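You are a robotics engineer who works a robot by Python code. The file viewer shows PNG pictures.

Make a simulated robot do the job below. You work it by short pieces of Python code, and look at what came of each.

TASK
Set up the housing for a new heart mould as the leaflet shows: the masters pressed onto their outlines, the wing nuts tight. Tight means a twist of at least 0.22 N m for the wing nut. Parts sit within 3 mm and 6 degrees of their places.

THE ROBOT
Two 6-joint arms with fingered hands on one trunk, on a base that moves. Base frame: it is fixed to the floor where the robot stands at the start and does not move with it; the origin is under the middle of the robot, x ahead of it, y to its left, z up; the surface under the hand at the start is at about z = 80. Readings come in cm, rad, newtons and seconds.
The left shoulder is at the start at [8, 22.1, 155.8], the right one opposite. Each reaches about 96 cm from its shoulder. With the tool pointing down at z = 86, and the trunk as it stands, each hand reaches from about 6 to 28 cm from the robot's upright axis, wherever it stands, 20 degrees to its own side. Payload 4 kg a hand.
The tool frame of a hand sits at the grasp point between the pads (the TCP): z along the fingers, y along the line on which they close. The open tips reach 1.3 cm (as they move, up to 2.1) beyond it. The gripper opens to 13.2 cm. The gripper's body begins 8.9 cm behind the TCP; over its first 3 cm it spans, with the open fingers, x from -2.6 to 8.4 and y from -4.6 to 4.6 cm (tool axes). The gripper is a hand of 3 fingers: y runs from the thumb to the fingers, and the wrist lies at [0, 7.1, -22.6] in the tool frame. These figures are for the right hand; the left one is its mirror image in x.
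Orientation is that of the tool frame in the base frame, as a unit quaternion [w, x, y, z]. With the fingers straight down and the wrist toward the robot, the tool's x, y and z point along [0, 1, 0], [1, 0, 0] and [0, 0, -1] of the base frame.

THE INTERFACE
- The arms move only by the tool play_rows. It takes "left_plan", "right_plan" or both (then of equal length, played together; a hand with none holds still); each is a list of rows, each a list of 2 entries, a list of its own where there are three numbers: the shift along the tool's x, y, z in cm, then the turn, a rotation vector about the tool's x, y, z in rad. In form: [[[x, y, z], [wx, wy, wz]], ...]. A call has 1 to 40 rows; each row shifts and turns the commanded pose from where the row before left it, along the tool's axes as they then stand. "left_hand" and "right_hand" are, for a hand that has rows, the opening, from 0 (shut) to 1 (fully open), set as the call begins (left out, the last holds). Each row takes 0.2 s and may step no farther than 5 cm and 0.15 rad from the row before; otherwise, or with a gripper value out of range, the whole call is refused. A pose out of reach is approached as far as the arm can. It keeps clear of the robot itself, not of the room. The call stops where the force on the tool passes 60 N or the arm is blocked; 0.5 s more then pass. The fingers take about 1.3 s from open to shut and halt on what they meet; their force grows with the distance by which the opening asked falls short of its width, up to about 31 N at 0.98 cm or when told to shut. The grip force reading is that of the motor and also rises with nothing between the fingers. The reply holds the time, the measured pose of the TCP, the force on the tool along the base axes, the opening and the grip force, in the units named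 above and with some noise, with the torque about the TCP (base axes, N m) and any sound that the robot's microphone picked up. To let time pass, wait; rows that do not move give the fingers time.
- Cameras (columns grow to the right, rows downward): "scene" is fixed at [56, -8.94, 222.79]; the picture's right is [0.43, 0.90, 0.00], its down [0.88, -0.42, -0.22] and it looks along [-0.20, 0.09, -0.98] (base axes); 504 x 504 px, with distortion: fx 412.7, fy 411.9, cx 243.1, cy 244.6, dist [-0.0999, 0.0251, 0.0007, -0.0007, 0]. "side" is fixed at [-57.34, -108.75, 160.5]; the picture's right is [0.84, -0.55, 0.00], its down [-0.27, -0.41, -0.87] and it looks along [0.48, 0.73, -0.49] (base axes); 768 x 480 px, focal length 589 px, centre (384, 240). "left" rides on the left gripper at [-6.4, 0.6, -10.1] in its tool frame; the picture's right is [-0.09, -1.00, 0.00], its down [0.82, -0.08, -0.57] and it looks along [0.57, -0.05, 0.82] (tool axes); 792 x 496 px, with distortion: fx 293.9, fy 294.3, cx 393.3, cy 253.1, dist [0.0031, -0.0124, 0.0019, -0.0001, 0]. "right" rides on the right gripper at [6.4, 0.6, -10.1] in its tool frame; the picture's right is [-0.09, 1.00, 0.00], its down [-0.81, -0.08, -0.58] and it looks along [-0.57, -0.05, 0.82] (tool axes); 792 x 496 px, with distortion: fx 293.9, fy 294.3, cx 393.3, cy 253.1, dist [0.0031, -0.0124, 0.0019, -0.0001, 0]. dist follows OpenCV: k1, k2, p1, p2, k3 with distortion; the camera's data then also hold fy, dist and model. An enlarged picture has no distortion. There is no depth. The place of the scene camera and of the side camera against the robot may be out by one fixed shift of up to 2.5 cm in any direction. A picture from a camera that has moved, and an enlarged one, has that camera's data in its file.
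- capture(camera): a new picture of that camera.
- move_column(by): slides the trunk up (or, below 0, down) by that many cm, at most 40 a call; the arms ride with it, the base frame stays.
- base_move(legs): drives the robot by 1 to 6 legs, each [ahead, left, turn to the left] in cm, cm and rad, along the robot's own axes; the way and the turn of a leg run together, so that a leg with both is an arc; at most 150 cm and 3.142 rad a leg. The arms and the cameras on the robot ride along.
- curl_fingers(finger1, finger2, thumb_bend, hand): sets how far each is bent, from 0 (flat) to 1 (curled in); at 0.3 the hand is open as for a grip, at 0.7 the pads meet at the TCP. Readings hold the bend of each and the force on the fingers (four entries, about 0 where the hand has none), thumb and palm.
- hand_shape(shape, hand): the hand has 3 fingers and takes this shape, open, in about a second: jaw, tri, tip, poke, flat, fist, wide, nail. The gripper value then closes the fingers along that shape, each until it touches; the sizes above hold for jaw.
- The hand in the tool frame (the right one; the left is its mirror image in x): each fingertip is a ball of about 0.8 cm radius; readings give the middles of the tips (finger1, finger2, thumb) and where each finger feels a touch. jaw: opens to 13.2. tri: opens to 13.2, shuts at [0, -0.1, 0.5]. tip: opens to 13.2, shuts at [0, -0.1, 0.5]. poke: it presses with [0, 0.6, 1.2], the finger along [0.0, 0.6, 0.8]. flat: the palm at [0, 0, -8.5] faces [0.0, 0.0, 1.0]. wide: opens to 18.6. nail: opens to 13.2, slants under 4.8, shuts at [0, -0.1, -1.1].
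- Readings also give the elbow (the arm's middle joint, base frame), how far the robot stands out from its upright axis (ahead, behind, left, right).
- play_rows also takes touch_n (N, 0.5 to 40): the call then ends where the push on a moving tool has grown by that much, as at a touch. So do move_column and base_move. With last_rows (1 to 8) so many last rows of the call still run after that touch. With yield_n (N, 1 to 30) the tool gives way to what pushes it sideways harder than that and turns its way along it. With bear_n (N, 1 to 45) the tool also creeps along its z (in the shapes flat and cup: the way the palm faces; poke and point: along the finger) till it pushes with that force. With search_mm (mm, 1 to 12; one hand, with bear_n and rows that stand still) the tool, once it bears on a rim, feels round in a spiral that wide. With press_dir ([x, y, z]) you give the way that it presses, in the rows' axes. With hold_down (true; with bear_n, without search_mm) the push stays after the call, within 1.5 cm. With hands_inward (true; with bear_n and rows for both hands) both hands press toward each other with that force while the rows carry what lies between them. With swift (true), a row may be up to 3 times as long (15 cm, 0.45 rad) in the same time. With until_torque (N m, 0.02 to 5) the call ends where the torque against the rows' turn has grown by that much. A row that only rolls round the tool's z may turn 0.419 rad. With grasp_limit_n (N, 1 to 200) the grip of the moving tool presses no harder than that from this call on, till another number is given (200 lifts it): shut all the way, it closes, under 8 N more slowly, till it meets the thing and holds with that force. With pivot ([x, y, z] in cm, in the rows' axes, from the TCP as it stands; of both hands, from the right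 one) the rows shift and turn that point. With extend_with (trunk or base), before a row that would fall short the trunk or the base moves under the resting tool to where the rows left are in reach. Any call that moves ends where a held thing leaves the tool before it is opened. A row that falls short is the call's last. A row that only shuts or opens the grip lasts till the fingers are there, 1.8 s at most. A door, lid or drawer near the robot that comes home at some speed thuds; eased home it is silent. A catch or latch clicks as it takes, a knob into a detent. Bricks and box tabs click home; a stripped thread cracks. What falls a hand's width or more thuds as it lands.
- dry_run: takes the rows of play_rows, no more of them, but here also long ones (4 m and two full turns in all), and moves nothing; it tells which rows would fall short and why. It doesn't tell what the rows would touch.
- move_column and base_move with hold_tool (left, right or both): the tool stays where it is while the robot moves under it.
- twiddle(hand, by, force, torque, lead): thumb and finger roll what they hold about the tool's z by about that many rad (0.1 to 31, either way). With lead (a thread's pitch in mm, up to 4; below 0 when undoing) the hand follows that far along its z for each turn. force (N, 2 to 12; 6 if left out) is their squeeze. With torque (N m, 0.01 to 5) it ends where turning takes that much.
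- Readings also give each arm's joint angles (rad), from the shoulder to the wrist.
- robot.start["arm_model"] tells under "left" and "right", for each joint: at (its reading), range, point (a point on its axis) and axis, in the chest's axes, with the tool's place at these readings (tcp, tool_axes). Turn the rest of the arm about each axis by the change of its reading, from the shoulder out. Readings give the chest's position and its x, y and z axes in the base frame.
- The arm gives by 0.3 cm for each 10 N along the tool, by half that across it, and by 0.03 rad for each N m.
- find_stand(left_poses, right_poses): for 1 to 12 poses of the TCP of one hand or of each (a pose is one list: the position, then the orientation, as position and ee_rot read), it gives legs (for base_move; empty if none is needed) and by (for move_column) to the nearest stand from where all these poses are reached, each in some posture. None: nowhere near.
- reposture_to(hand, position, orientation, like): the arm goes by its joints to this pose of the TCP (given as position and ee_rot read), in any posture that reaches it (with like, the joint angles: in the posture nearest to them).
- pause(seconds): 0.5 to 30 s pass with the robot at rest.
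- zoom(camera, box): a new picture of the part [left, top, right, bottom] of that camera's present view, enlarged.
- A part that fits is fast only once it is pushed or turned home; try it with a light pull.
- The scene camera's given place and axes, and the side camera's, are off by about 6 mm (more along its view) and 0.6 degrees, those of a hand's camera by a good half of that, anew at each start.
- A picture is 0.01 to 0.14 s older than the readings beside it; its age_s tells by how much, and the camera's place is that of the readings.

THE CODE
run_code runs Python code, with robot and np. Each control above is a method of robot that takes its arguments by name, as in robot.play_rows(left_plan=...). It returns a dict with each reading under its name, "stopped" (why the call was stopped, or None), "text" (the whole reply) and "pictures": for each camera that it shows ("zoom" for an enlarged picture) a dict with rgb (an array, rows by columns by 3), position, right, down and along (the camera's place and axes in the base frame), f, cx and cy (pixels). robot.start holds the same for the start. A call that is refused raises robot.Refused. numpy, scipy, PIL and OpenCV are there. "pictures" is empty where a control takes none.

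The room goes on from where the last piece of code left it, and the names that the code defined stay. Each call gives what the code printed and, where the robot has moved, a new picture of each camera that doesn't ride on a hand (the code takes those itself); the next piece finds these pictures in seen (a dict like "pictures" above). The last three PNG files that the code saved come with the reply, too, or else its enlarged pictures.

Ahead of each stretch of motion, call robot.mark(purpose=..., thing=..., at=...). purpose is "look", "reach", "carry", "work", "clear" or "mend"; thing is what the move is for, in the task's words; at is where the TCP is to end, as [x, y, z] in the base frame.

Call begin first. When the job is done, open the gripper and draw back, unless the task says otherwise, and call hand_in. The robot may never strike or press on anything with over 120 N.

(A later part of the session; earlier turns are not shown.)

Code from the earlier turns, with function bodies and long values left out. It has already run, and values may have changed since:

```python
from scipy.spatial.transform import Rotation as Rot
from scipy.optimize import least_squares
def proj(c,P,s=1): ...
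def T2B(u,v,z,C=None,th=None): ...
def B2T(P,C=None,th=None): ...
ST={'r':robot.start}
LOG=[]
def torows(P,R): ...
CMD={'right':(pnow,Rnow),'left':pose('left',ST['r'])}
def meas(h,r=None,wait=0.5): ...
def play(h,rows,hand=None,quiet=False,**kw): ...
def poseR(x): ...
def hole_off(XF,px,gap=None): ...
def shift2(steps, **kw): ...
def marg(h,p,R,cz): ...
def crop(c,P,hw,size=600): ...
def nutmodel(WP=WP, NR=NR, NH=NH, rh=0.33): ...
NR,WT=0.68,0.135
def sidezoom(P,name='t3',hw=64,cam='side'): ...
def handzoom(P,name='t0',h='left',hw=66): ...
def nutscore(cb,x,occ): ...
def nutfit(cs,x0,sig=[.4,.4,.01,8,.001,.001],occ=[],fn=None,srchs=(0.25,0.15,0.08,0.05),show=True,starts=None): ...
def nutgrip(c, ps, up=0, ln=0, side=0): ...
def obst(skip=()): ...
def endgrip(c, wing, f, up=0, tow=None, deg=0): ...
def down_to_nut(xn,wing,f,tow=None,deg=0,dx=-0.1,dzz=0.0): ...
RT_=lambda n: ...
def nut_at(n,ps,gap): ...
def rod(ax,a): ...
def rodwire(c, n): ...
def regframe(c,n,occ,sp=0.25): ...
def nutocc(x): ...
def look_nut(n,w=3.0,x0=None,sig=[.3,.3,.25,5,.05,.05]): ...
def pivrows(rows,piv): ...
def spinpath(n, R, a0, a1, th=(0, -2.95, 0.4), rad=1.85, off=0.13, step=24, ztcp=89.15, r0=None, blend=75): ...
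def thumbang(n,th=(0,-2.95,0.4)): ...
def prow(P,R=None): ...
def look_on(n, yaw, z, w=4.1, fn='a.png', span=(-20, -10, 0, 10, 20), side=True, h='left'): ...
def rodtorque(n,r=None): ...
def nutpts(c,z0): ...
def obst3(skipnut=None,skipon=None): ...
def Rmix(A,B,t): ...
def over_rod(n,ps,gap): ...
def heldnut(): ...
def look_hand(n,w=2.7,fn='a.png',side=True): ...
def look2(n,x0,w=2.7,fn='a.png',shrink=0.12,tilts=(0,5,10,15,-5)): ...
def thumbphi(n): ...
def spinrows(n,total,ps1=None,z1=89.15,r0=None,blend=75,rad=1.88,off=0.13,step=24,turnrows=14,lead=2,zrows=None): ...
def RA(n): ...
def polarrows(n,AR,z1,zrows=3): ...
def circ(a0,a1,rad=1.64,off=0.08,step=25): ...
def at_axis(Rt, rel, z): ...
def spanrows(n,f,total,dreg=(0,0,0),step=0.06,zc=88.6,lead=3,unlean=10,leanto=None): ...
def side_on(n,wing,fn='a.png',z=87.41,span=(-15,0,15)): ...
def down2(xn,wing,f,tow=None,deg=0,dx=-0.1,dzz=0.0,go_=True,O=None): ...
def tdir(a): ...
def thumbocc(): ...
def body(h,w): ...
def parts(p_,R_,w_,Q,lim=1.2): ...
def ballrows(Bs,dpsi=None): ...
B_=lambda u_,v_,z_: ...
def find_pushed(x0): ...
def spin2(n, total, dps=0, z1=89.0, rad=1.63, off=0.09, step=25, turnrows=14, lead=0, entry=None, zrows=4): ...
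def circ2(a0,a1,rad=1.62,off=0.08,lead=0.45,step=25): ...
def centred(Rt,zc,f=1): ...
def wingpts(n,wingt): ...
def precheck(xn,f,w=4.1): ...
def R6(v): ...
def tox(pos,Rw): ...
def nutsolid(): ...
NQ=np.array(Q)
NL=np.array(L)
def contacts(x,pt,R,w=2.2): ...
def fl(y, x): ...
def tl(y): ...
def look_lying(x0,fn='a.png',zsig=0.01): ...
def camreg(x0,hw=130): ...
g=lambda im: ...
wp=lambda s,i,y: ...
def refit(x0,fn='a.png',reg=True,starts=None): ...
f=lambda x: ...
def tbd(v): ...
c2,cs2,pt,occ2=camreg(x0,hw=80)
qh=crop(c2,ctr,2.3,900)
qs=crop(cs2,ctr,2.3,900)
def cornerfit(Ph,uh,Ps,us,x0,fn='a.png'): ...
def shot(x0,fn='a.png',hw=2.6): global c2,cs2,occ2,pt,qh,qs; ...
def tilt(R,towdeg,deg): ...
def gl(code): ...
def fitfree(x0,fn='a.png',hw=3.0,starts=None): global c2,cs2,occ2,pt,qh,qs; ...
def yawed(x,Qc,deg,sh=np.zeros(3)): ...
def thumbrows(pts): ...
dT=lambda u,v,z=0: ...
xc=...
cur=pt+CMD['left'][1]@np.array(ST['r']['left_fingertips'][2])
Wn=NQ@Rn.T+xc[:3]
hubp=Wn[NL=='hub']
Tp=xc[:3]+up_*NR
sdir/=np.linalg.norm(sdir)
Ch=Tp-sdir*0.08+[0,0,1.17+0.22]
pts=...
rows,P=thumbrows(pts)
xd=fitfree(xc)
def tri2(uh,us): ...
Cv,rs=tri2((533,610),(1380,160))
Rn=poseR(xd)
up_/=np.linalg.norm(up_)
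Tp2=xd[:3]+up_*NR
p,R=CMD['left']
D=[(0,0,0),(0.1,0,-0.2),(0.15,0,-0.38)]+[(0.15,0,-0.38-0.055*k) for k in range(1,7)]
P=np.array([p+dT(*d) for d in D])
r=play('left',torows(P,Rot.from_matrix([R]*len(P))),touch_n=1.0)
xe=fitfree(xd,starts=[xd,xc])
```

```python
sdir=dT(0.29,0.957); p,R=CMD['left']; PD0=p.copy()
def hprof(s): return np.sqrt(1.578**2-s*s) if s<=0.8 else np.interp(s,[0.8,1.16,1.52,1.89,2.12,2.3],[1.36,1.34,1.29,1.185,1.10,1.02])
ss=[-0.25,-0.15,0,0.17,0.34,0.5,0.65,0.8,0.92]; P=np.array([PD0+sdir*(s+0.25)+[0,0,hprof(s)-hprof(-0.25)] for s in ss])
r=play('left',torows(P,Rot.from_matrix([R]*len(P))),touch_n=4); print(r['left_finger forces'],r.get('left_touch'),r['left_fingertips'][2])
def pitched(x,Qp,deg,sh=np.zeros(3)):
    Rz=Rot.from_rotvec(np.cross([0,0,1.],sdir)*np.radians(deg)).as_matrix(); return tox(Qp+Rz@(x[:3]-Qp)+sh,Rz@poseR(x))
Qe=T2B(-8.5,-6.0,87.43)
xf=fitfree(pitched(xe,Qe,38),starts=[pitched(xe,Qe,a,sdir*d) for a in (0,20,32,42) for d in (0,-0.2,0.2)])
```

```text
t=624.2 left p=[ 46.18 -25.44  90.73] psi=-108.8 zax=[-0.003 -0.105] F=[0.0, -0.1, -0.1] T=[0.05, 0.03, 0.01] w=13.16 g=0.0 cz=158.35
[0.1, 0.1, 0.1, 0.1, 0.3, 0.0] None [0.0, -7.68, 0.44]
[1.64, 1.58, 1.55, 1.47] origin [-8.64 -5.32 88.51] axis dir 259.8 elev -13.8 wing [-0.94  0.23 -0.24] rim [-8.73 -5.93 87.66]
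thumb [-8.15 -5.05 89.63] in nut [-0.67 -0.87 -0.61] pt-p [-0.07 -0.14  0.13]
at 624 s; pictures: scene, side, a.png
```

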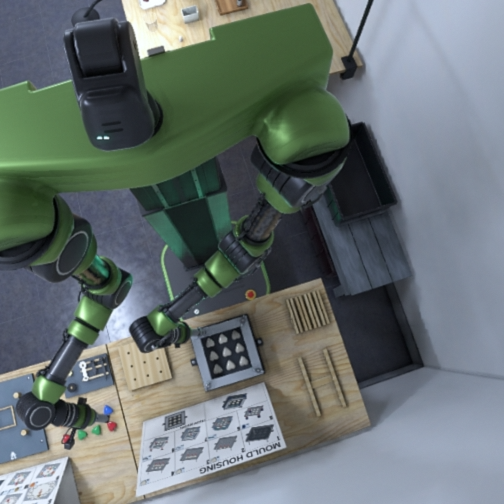

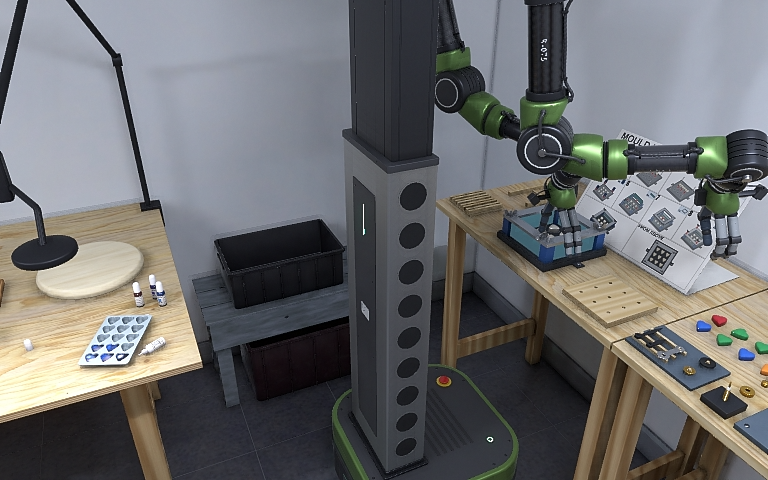

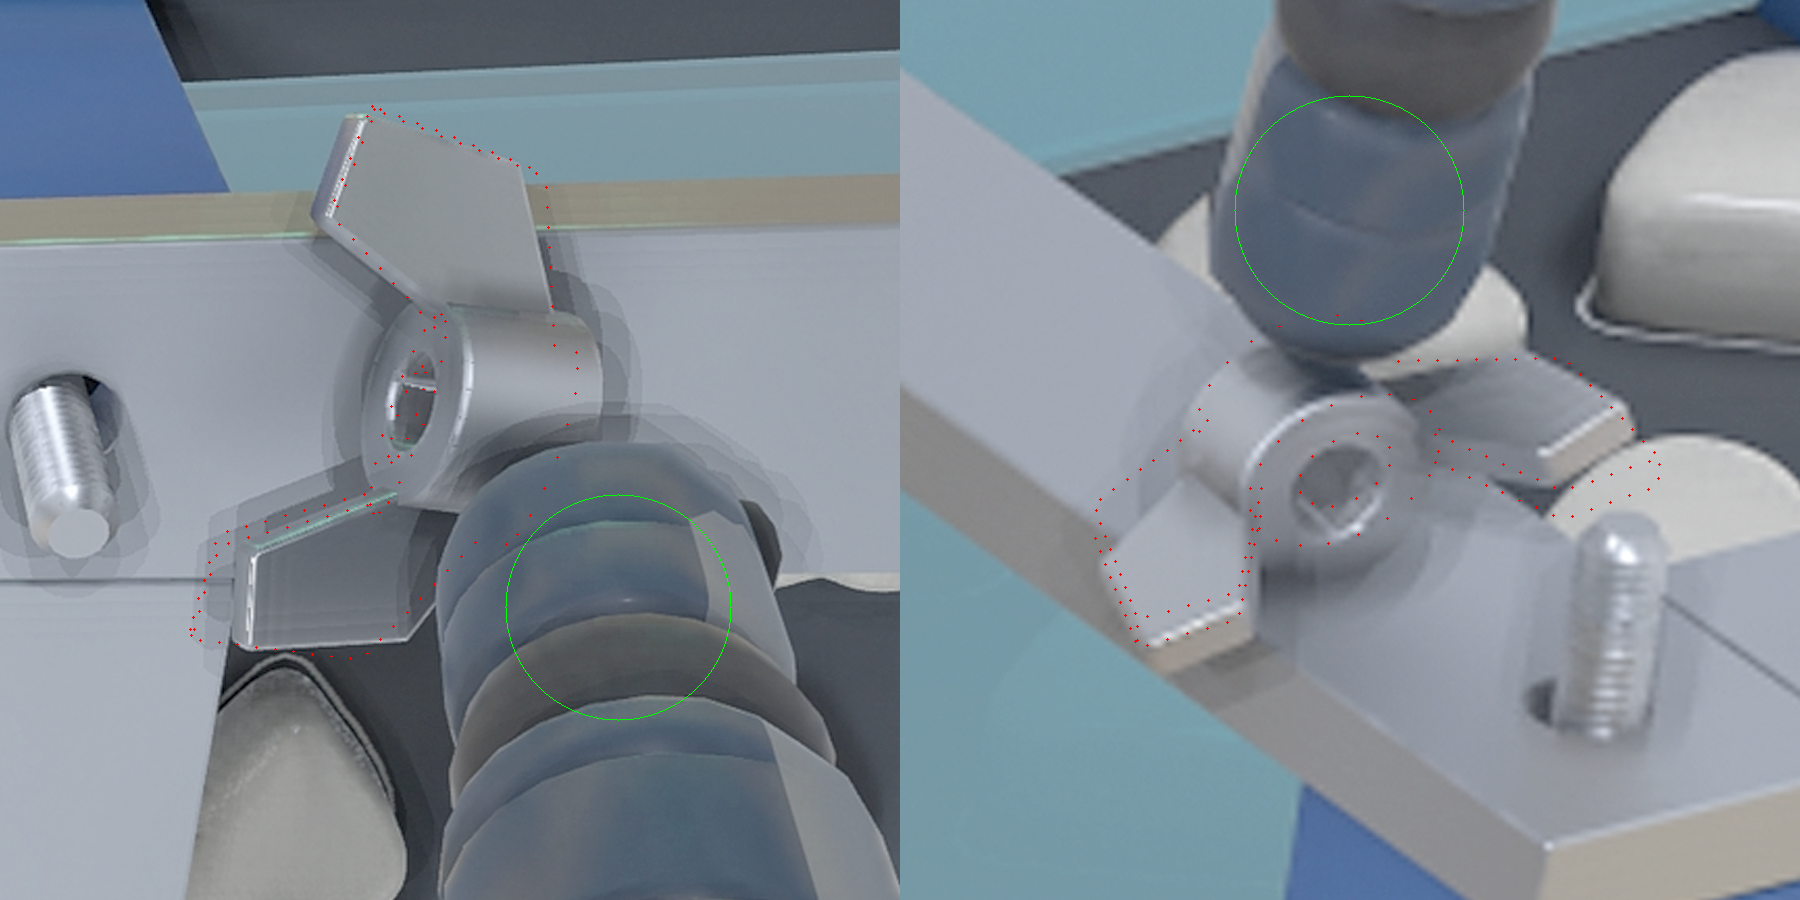

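```python
xf=cornerfit([wp(1,2,1),wp(1,3,1),wp(1,1,1),wp(1,0,1),wp(-1,3,1),wp(-1,2,1),wp(-1,1,1)],[(365,117),(328,215),(520,167),(552,310),(252,552),(250,647),(408,640)],[wp(1,2,1),wp(1,3,1),wp(1,1,1),wp(-1,3,1),wp(-1,2,1),wp(-1,1,1)],[(1148,645),(1243,603),(1100,570),(1542,455),(1618,403),(1535,356)],xf)
xf=fitfree(xf); print(B2T(CMD['left'][0]+R@np.array(r['left_fingertips'][2])).round(2))
```

```text
[ -4.  -9.   5.   2.   1. -16.  -4.   9.  10.   7.  -4.   9.  -2.   6.  -2.   1.  -2.   1.  -8.  -0.   1.   2.  11.   6.  -4.   2.]
[-8.59 -5.16 87.98] axis [-0.16 -0.98  0.07] wing [-0.93  0.13 -0.34] CM [-8.7  -5.8  88.03] finger in nut [ 0.17 -2.14 14.99] thumb in nut [-0.96 -1.42 -0.06]
[array([-11.88, -19.63,  91.01]), array([ -9.53, -20.07,  91.08]), array([-8.15, -5.05, 89.63])]
[2.09] origin [-8.62 -5.14 88.08] axis dir 263.2 elev 0.8 wing [-0.94  0.11 -0.33] rim [-8.64 -5.15 87.4 ]
thumb [-8.15 -5.07 89.65] in nut [-0.95 -1.33 -0.11] pt-p [-0.07 -0.15  0.14]
[-8.1  -4.91 89.5 ]
at 624 s; pictures: a.png
```

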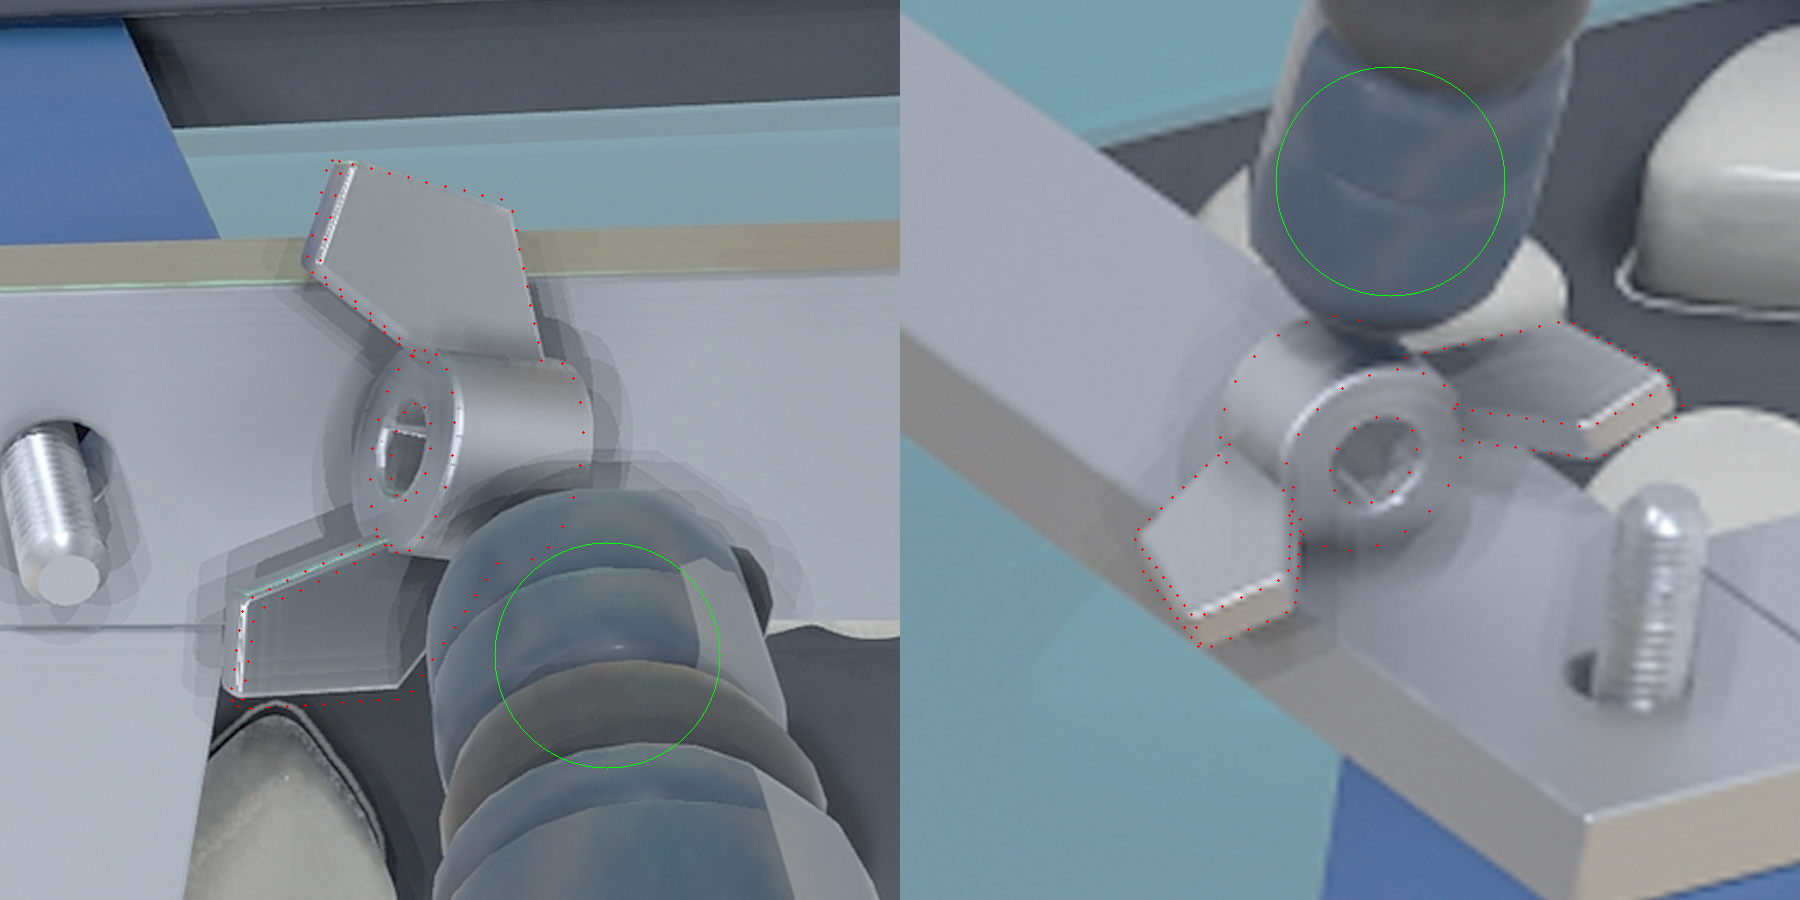

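```python
p,R=CMD['left']; D=[(0,0,0),(-0.05,0,0.15),(-0.3,-0.15,0.24),(-0.5,-0.27,0.2),(-0.52,-0.28,0.1),(-0.52,-0.28,0.05),(-0.52,-0.28,0.0)]
P=np.array([p+dT(*d) for d in D]); r=play('left',torows(P,Rot.from_matrix([R]*len(P))),touch_n=1.5); print(r['left_finger forces'],r.get('left_touch'),r['left_fingertips'][2])
xg=fitfree(xf); print(B2T(CMD['left'][0]+R@np.array(r['left_fingertips'][2])).round(2),B2T(np.array(r['left_position'])+R@np.array(r['left_fingertips'][2])).round(2))
```

```text
t=626.1 left p=[ 45.56 -25.74  90.73] psi=-108.8 zax=[-0.003 -0.105] F=[0.1, -0.5, 0.8] T=[0.03, 0.0, 0.0] w=13.16 g=0.1 cz=158.35
[0.0, 0.0, 0.0, 0.1, 0.5, 0.0] [None, None, [-0.01, -7.55, 1.22]] [-0.05, -7.51, 0.4]
[2.18] origin [-8.56 -5.15 88.05] axis dir 261.6 elev -3.1 wing [-0.92  0.16 -0.36] rim [-8.67 -5.9  87.33]
thumb [-8.86 -5.47 89.97] in nut [-0.46 -1.9   0.26] pt-p [-0.18 -0.1   0.42]
[-8.7  -5.34 89.56] [-8.77 -5.53 89.6 ]
at 626 s; pictures: scene, side, a.png
```

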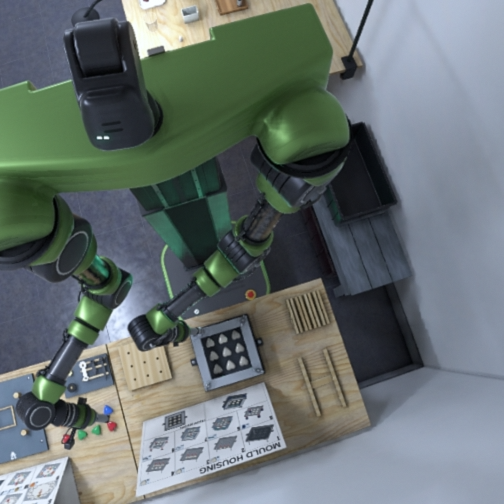

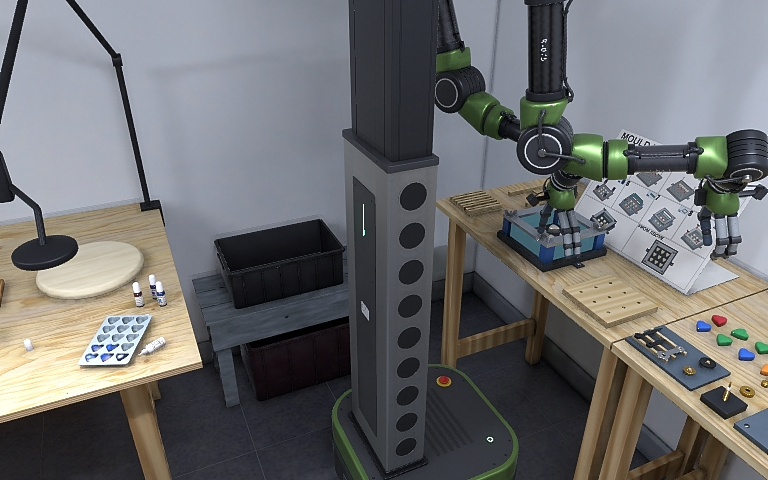

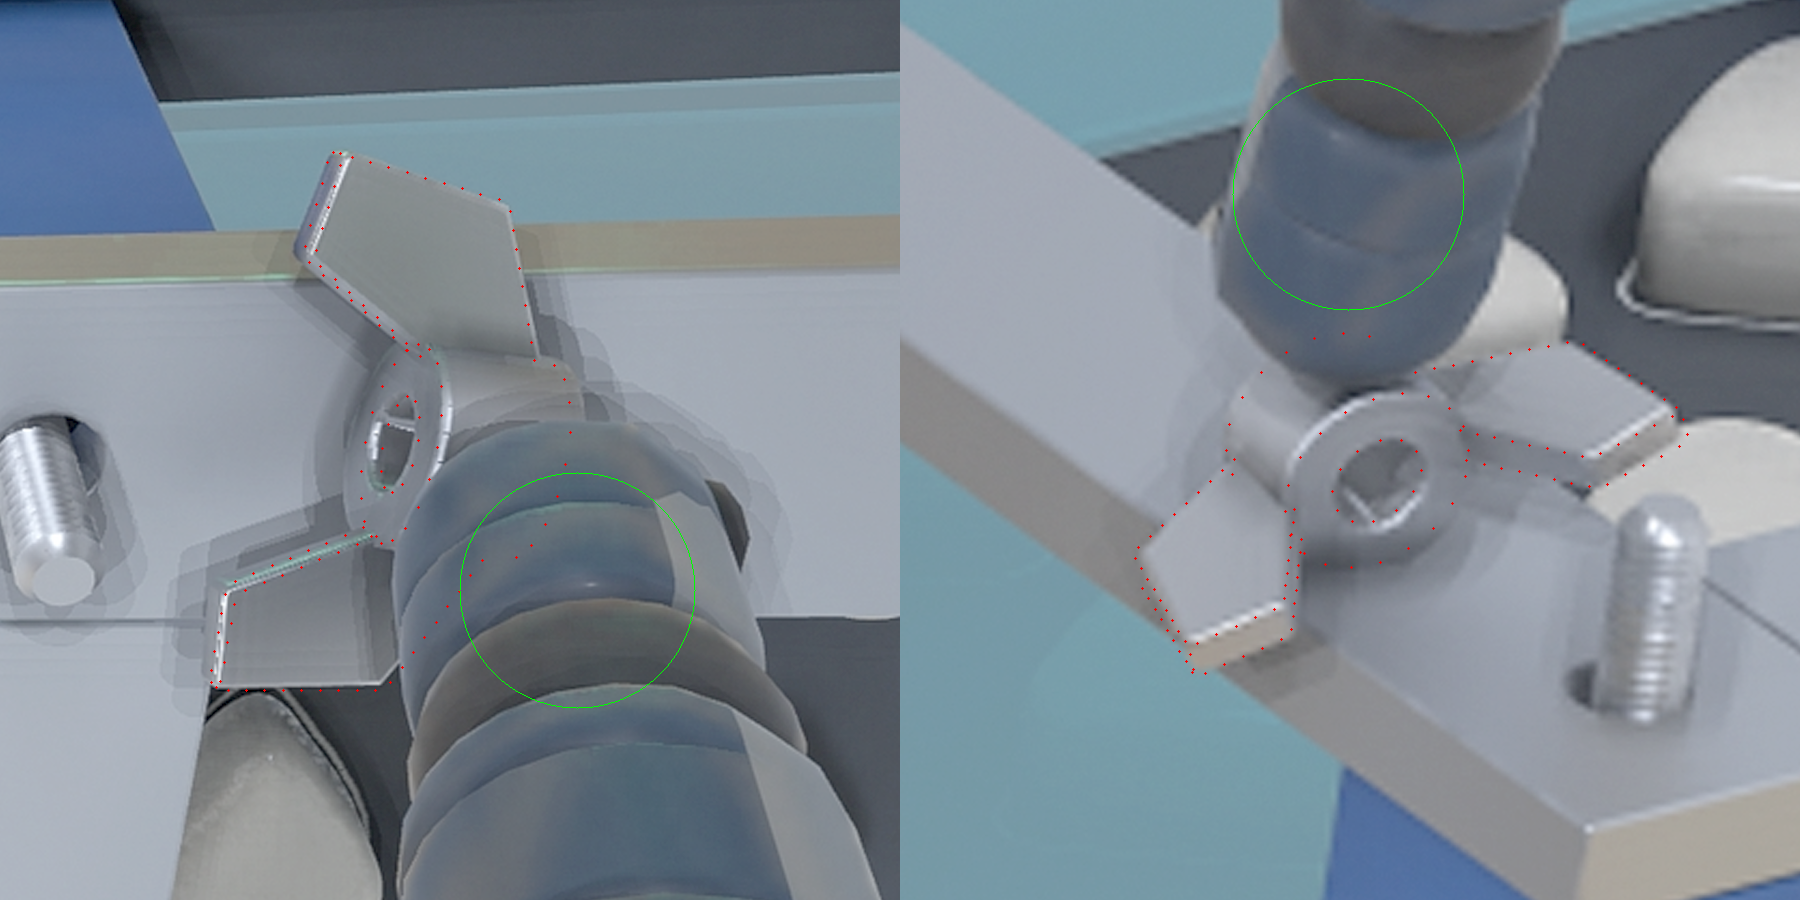

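```python
sdir=dT(0.2,0.98); p,R=CMD['left']; sh_=[(0,0),(0.06,-0.04),(0.25,-0.02),(0.5,0.0),(0.76,0.0),(1.0,-0.02),(1.2,-0.06),(1.4,-0.12),(1.5,-0.16)]
P=np.array([p+sdir*s+[0,0,h] for s,h in sh_])
r=play('left',torows(P,Rot.from_matrix([R]*len(P))),touch_n=4); print(r['left_finger forces'],r.get('left_touch'),r['left_fingertips'][2])
Qe=T2B(-8.6,-5.15,87.41)
xh=fitfree(pitched(xg,Qe,90),starts=[pitched(xg,Qe,a,sdir*d) for a in (0,45,70,93) for d in (0,-0.25,0.25)])
```

```text
t=628.2 left p=[ 46.04 -24.28  90.54] psi=-108.8 zax=[-0.003 -0.105] F=[-0.3, -0.3, -0.1] T=[0.01, -0.02, -0.01] w=13.11 g=0.0 cz=158.35
[0.1, 0.0, 0.0, 0.0, 0.0, 0.0] None [-0.05, -7.51, 0.4]
[1.57, 1.53, 1.4, 1.21] origin [-8.3  -5.02 88.11] axis dir 260.4 elev -7.6 wing [-0.85  0.21 -0.49] rim [-8.42 -5.71 87.33]
thumb [-8.55 -4.02 89.65] in nut [-0.33 -1.42 -1.15] pt-p [-0.17 -0.12  0.25]
at 628 s; pictures: scene, side, a.png
```

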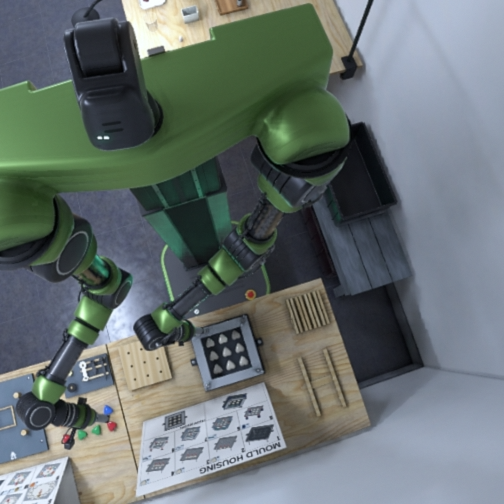

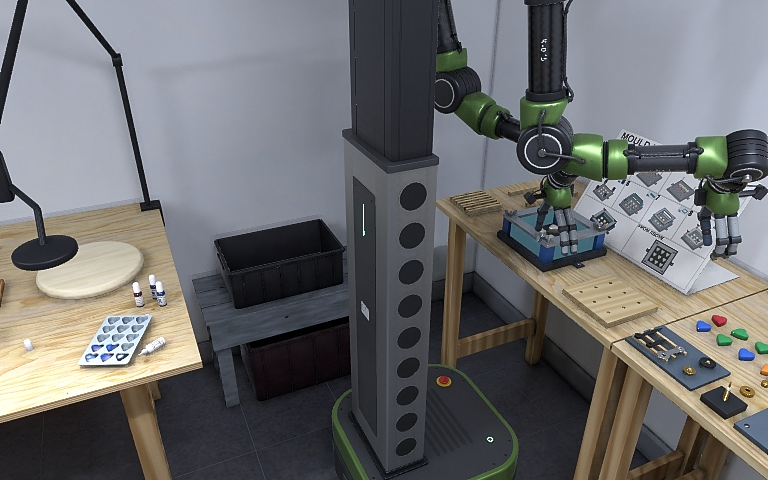

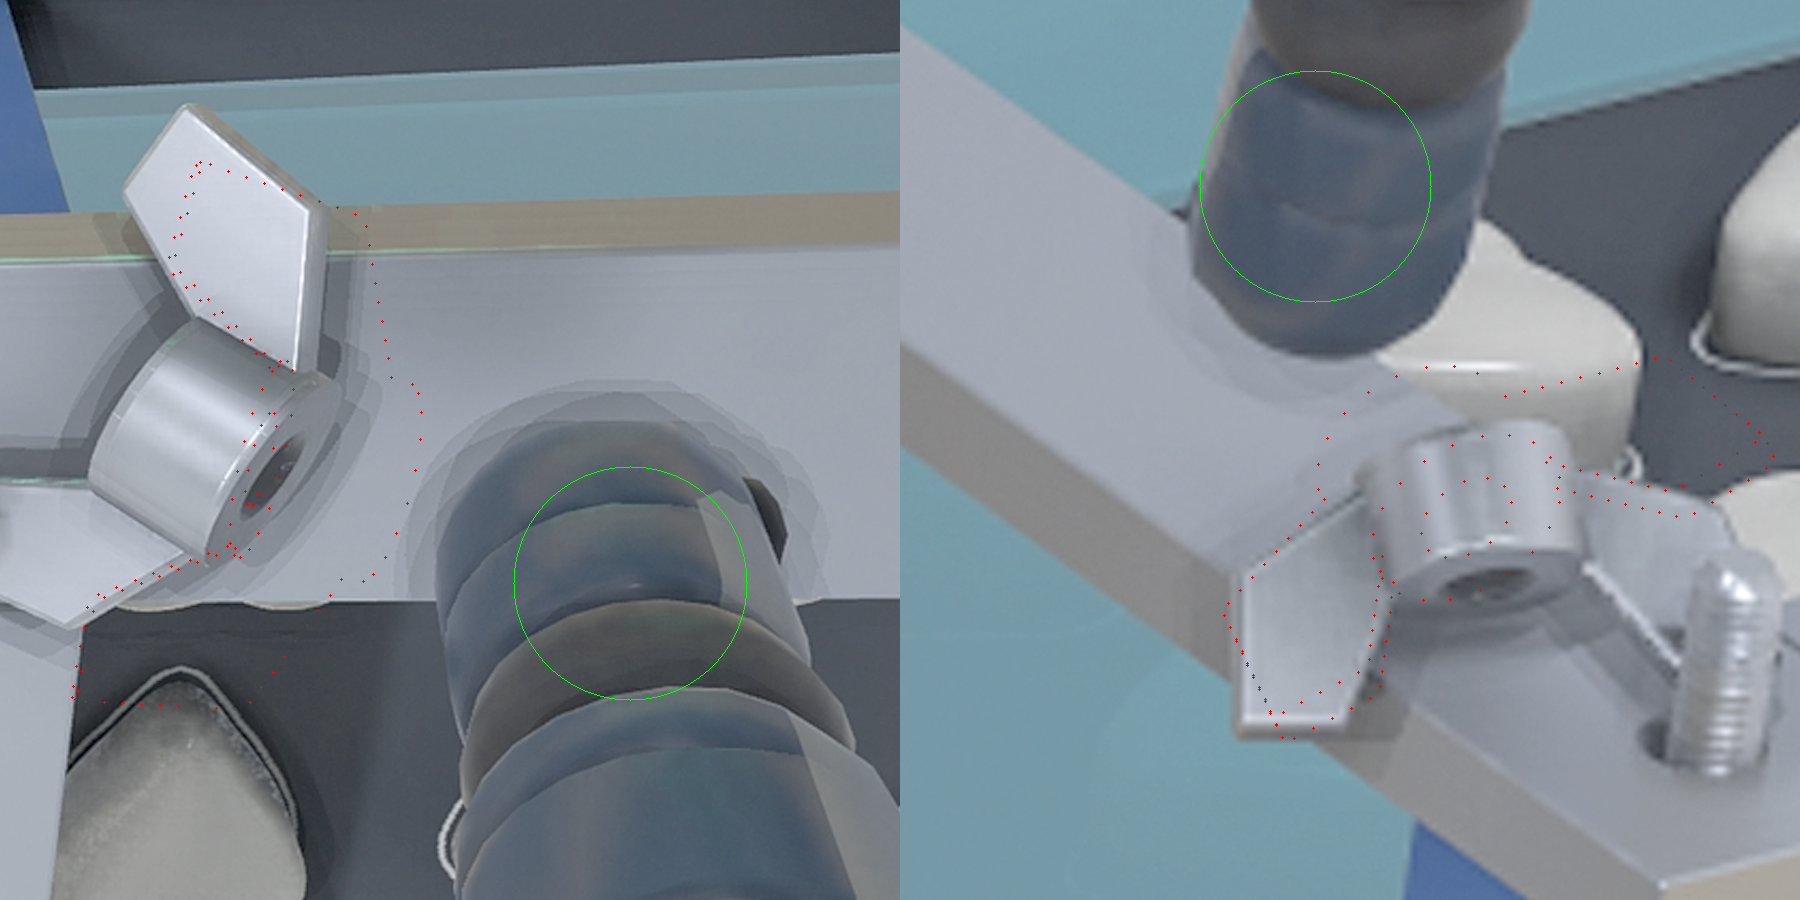

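```python
xh=fitfree(xe,starts=[xe,xc,xd]+[xe+np.r_[dT(du,dv),0,0,0] for du,dv in((-0.15,0),(0,-0.2),(0,0.2),(-0.2,-0.2))]); contacts(xh,pt,R,6); print('CM',B2T(xh[:3]+poseR(xh)[:,2]*0.65).round(2))
```

```text
[2.1, 2.09, 2.08, 2.07] origin [-8.57 -5.84 88.47] axis dir 253.8 elev -42.5 wing [-0.94  0.34 -0.07] rim [-8.59 -5.97 87.43]
thumb [-8.54 -4.01 89.68] in nut [ 0.51  0.25 -2.11] pt-p [-0.17 -0.12  0.28]
   hub frame 0.02 rod 1.04 [-0.49 -0.47  0.8 ] {'th0': 0.96} z 87.43 88.97
   w+ frame 0.05 rod 1.9 [ 0.59 -0.14  0.82] {} z 87.15 88.43
   w- frame -0.08 rod 0.47 [-1.15 -0.14  1.66] {} z 87.33 88.52
CM [-8.7  -6.3  88.03]
at 628 s; pictures: a.png
```

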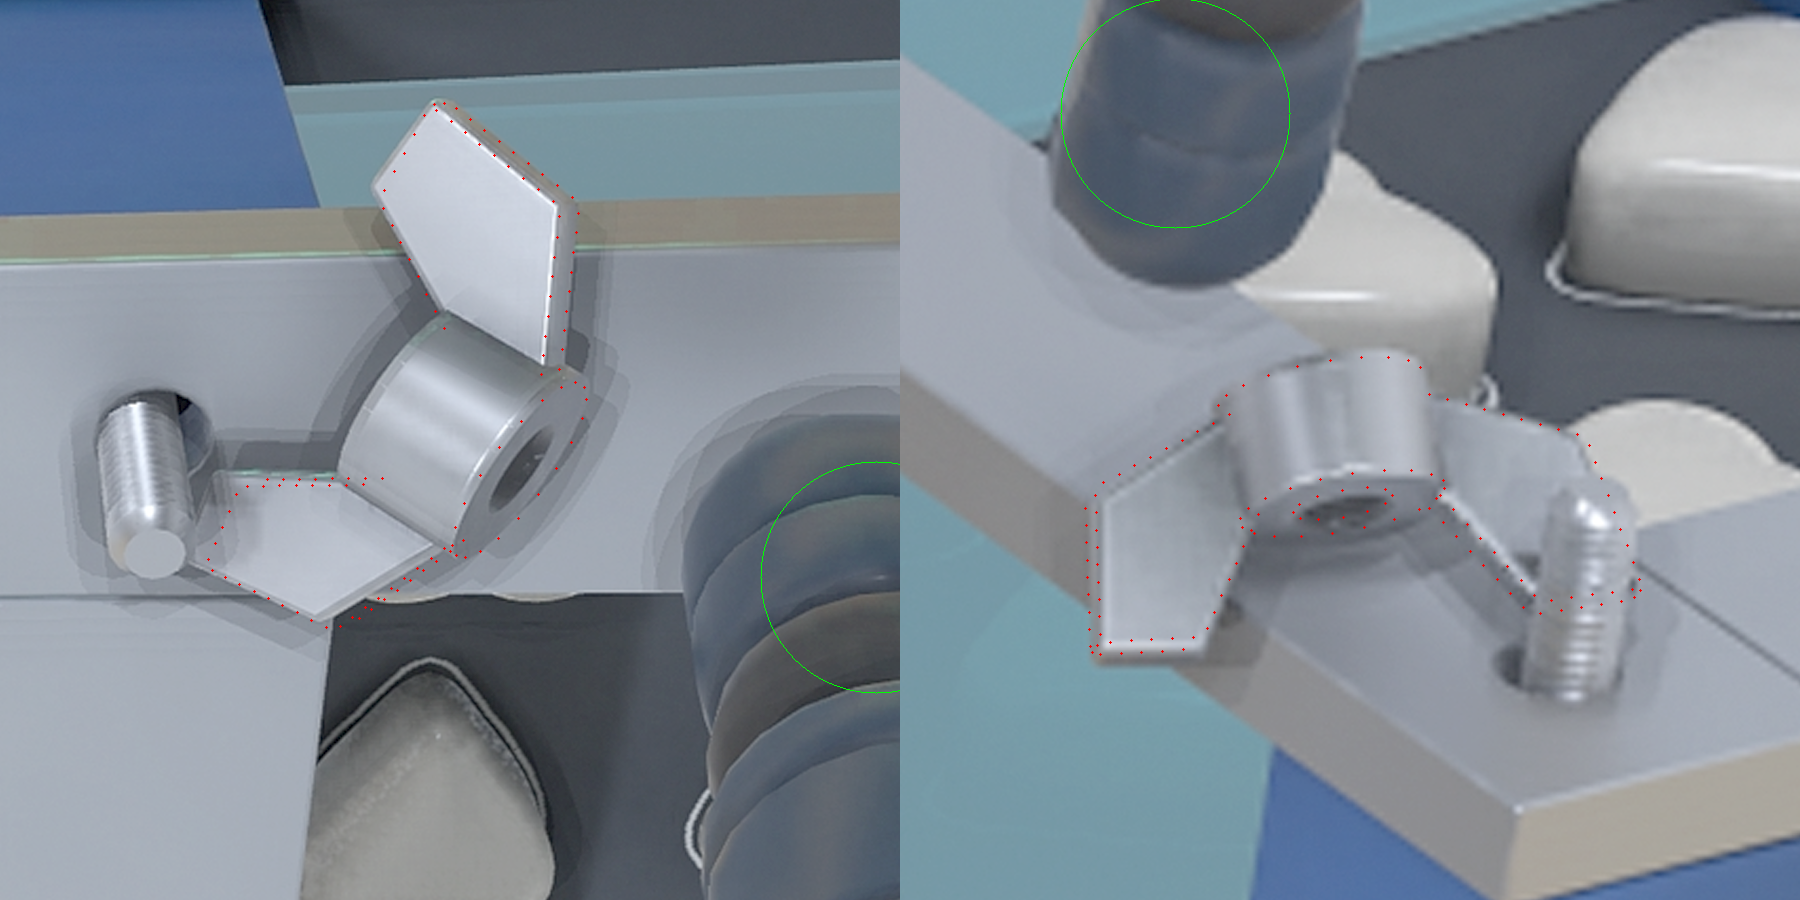

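```python
def thumbnow():
    p_,R_=meas('left',wait=0.2); return p_+CMD['left'][1]@np.array([0,-7.5,0.4])+dT(-0.04,0.05)
Rn=poseR(xh); up_=np.array([0,0,1.])-Rn[:,2]*Rn[2,2]; up_/=np.linalg.norm(up_); Tp=xh[:3]+up_*NR; sdir=dT(0.26,0.966); lat=dT(0.966,-0.26)
cur=thumbnow(); print(B2T(cur).round(2),B2T(Tp).round(2))
p,R=CMD['left']; zc=90.94+(R@[0,-7.5,0.4])[2]   # thumb height (arm frame) at the last touch of the hub's top
Ch=Tp-sdir*0.17-lat*0.07; Ch[2]=zc
pts=[cur+(Ch-cur)*[t,t,0]+[0,0,h] for t,h in((0.12,0.4),(0.35,0.75),(0.65,0.85),(0.9,0.8))]+[Ch+[0,0,0.25],Ch+[0,0,0.17]]
for q in pts: print(B2T(q).round(2),(np.linalg.norm(NQ@Rn.T+xh[:3]-(q+[0,0,0.1]),axis=1).min()-0.92).round(2))
P=np.array([p]+[p+q-cur for q in pts]); r=play('left',torows(P,Rot.from_matrix([R]*len(P))),touch_n=2); print(r['left_finger forces'])
cur=thumbnow(); print('thumb minus aim',tbd(cur-Ch).round(2))
xi=fitfree(xh)
```

```text
[-8.45 -4.   89.35] [-8.7  -6.28 88.97]
[-8.49 -4.29 89.75] 1.13
[-8.57 -4.85 90.1 ] 0.95
[-8.68 -5.58 90.2 ] 0.58
[-8.77 -6.19 90.15] 0.37
[-8.81 -6.43 90.06] 0.28
[-8.81 -6.43 89.98] 0.21
t=630.0 left p=[ 45.4  -26.62  91.2 ] psi=-108.8 zax=[-0.003 -0.105] F=[0.2, 0.8, 0.2] T=[0.02, -0.03, -0.01] w=13.11 g=0.1 cz=158.35
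[0.0, 0.0, 0.1, 0.0, 0.0, 0.0]
thumb minus aim [0.01 0.09 0.2 ]
[2.11] origin [-8.59 -5.85 88.54] axis dir 255.1 elev -44.7 wing [-0.95  0.31 -0.06] rim [-8.6  -5.94 87.49]
thumb [-8.89 -6.42 90.44] in nut [-0.01 -1.8  -0.89] pt-p [-0.15 -0.1   0.41]
at 630 s; pictures: scene, side, a.png
```

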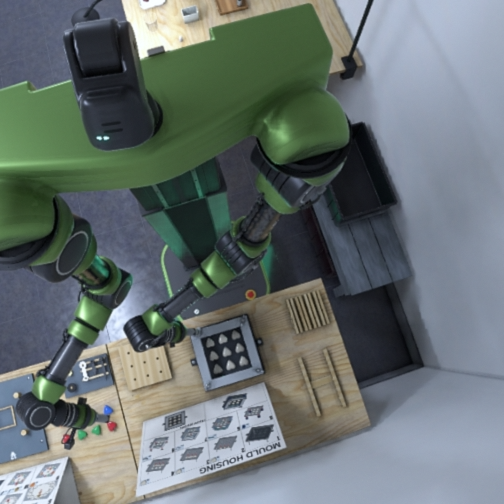

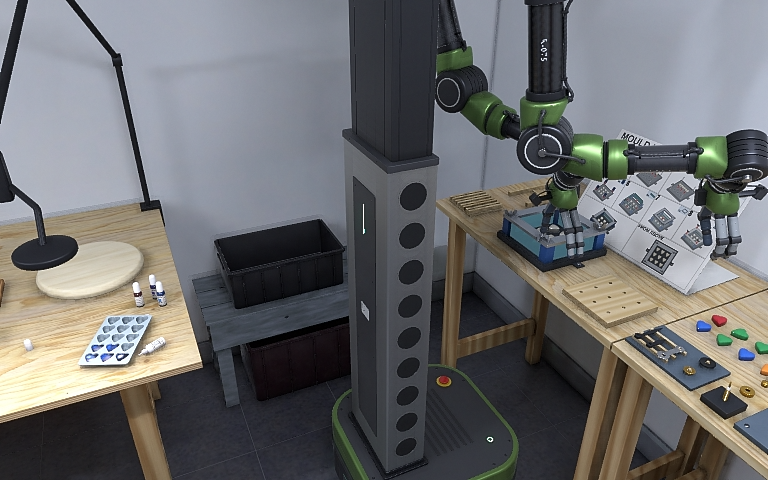

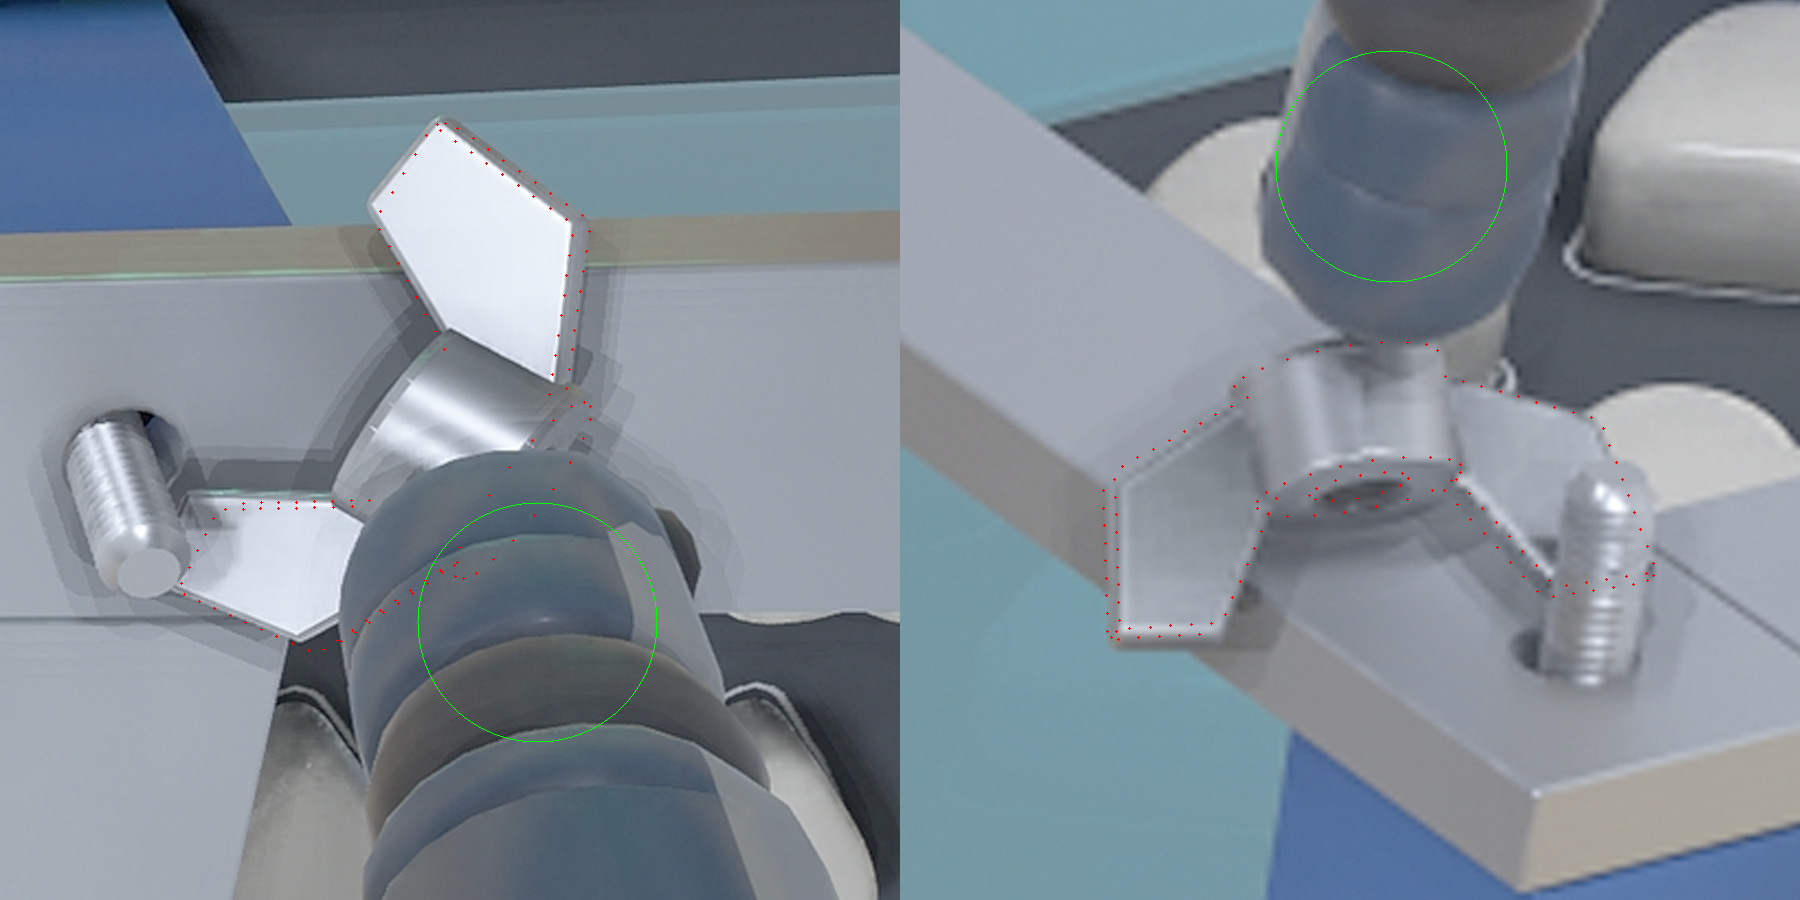

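```python
def seg(D,**kw):
    p,R=CMD['left']; P=np.array([p]+[p+sdir*s+lat*l+[0,0,h] for s,l,h in D]); r=play('left',torows(P,Rot.from_matrix([R]*len(P))),quiet=True,**kw)
    print(r['t'],'thumb N',r['left_finger forces'][4],'touch',(r.get('left_touch') or [0,0,None])[2],'F',r['left_contact_force'],'pos',B2T(r['left_position']).round(2),'tip',r['left_fingertips'][2]); return r['left_finger forces'][4]
F_=seg([(-0.03,0,-0.12),(-0.05,0,-0.2),(-0.05,0,-0.26),(-0.05,0,-0.31)],touch_n=2.5)
if F_<1.0: F_=seg([(0,0,-0.04),(0,0,-0.08)],touch_n=2)
if F_>0.9:
    k=np.clip((F_-2.0)*0.04,-0.05,0.08)
    F_=seg([(0.1,0,0.02+k),(0.3,0,0.03+k),(0.5,0,0.015+k),(0.7,0,-0.03+k)],touch_n=4)
xj=fitfree(pitched(xi,T2B(-8.6,-5.96,87.43),25),starts=[pitched(xi,T2B(-8.6,-5.96,87.43),a,sdir*d) for a in (0,15,25,35) for d in (0,-0.2)])
```

```text
631.1 thumb N 0.2 touch [-0.08, -7.74, 1.17] F [-0.3, 0.2, 1.3] pos [-10.04 -13.74  90.93] tip [-0.05, -7.51, 0.4]
631.9 thumb N 0.6 touch [-0.15, -8.01, 1.14] F [0.8, 0.5, 0.9] pos [-10.01 -13.75  90.88] tip [0.01, -7.69, 0.4]
[2.08, 2.06, 2.04, 2.02] origin [-8.56 -5.77 88.41] axis dir 253.3 elev -31.1 wing [-0.9   0.39 -0.2 ] rim [-8.65 -6.09 87.41]
thumb [-8.76 -6.3  90.1 ] in nut [-0.36 -1.7  -0.39] pt-p [-0.09 -0.1   0.47]
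at 632 s; pictures: scene, side, a.png
```

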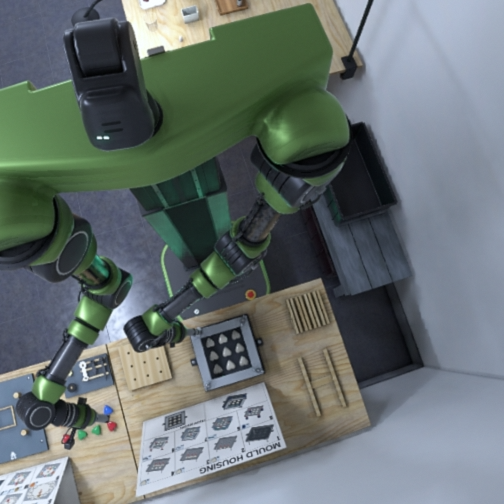

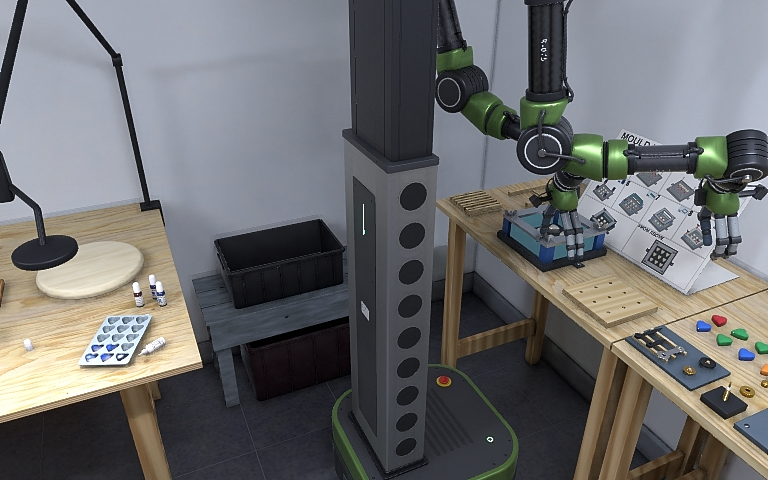

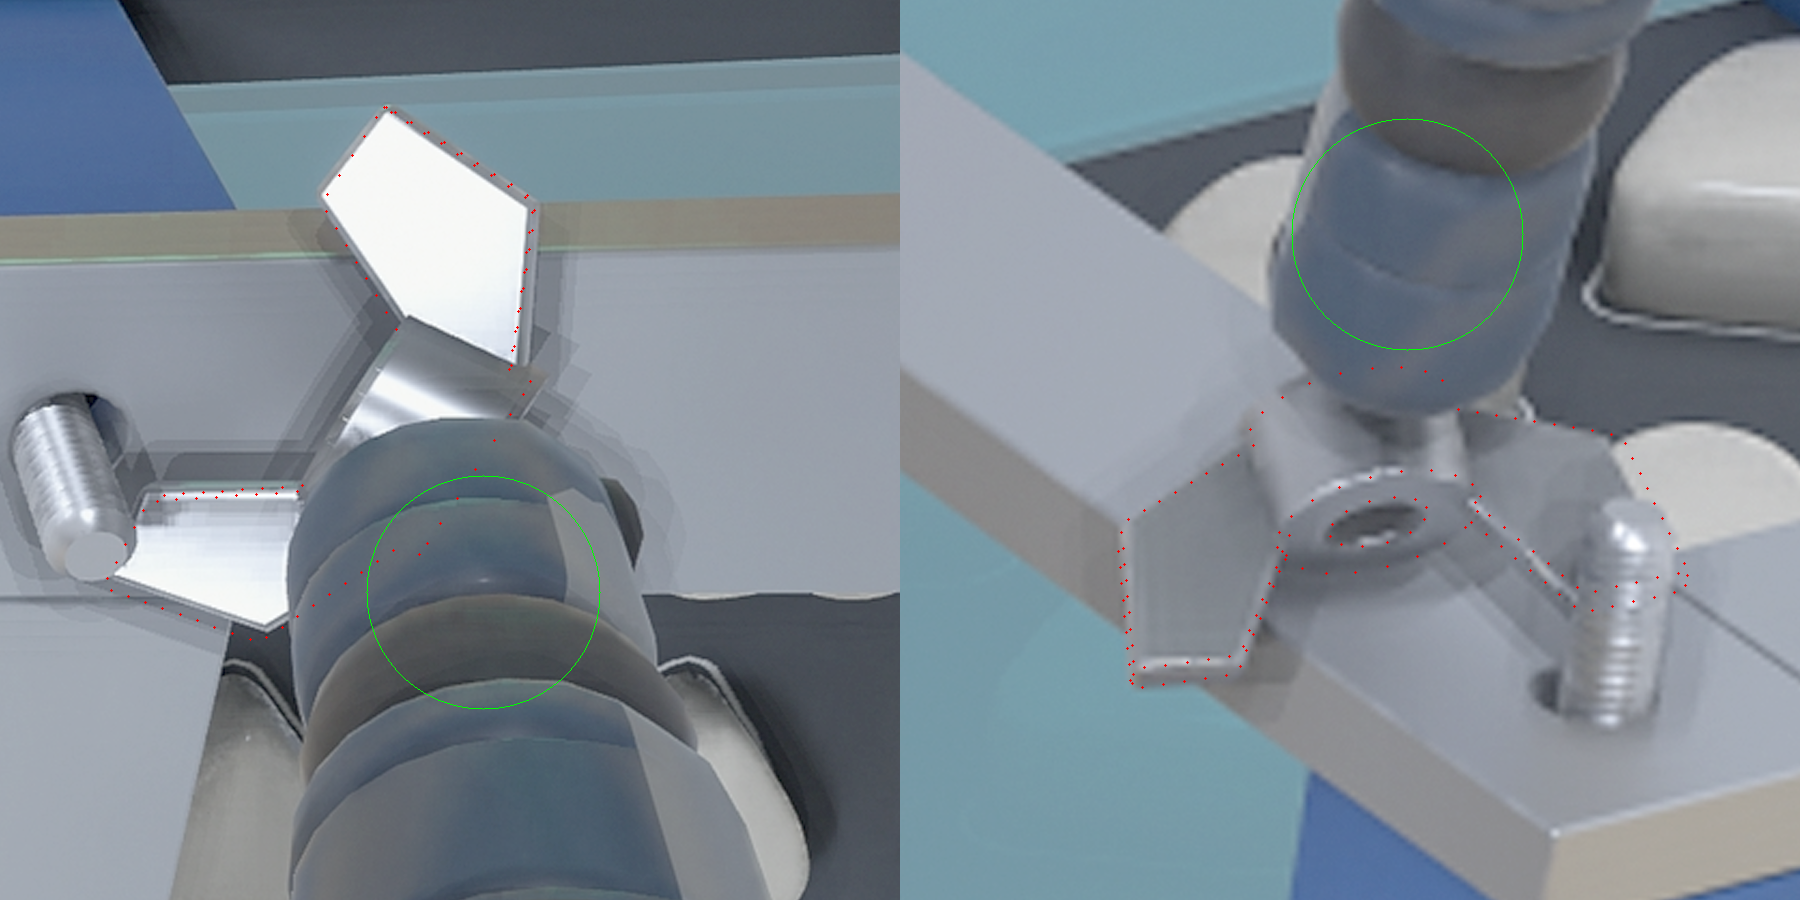

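```python
F_=seg([(0.05,0,-0.05),(0.22,0,-0.08),(0.4,0,-0.13),(0.58,0,-0.2),(0.72,0,-0.27)],touch_n=4)
Qe=T2B(-8.65,-6.05,87.43)
xk=fitfree(pitched(xj,Qe,30),starts=[pitched(xj,Qe,a,sdir*d) for a in (15,25,32) for d in (0,-0.2)]+[xg,xf,pitched(xg,T2B(-8.6,-5.15,87.41),12)])
```

```text
633.6 thumb N 2.2 touch [0.01, -7.59, 1.3] F [0.7, -1.5, 2.0] pos [ -9.94 -13.16  90.64] tip [-0.06, -7.49, 0.49]
[2.06, 2.03, 2.03, 1.82] origin [-8.64 -5.2  88.01] axis dir 258.4 elev -0.4 wing [-0.92  0.19 -0.34] rim [-8.81 -5.98 87.32]
thumb [-8.78 -5.88 89.78] in nut [-0.6  -1.67  0.68] pt-p [-0.21 -0.17  0.5 ]
at 634 s; pictures: scene, side, a.png
```

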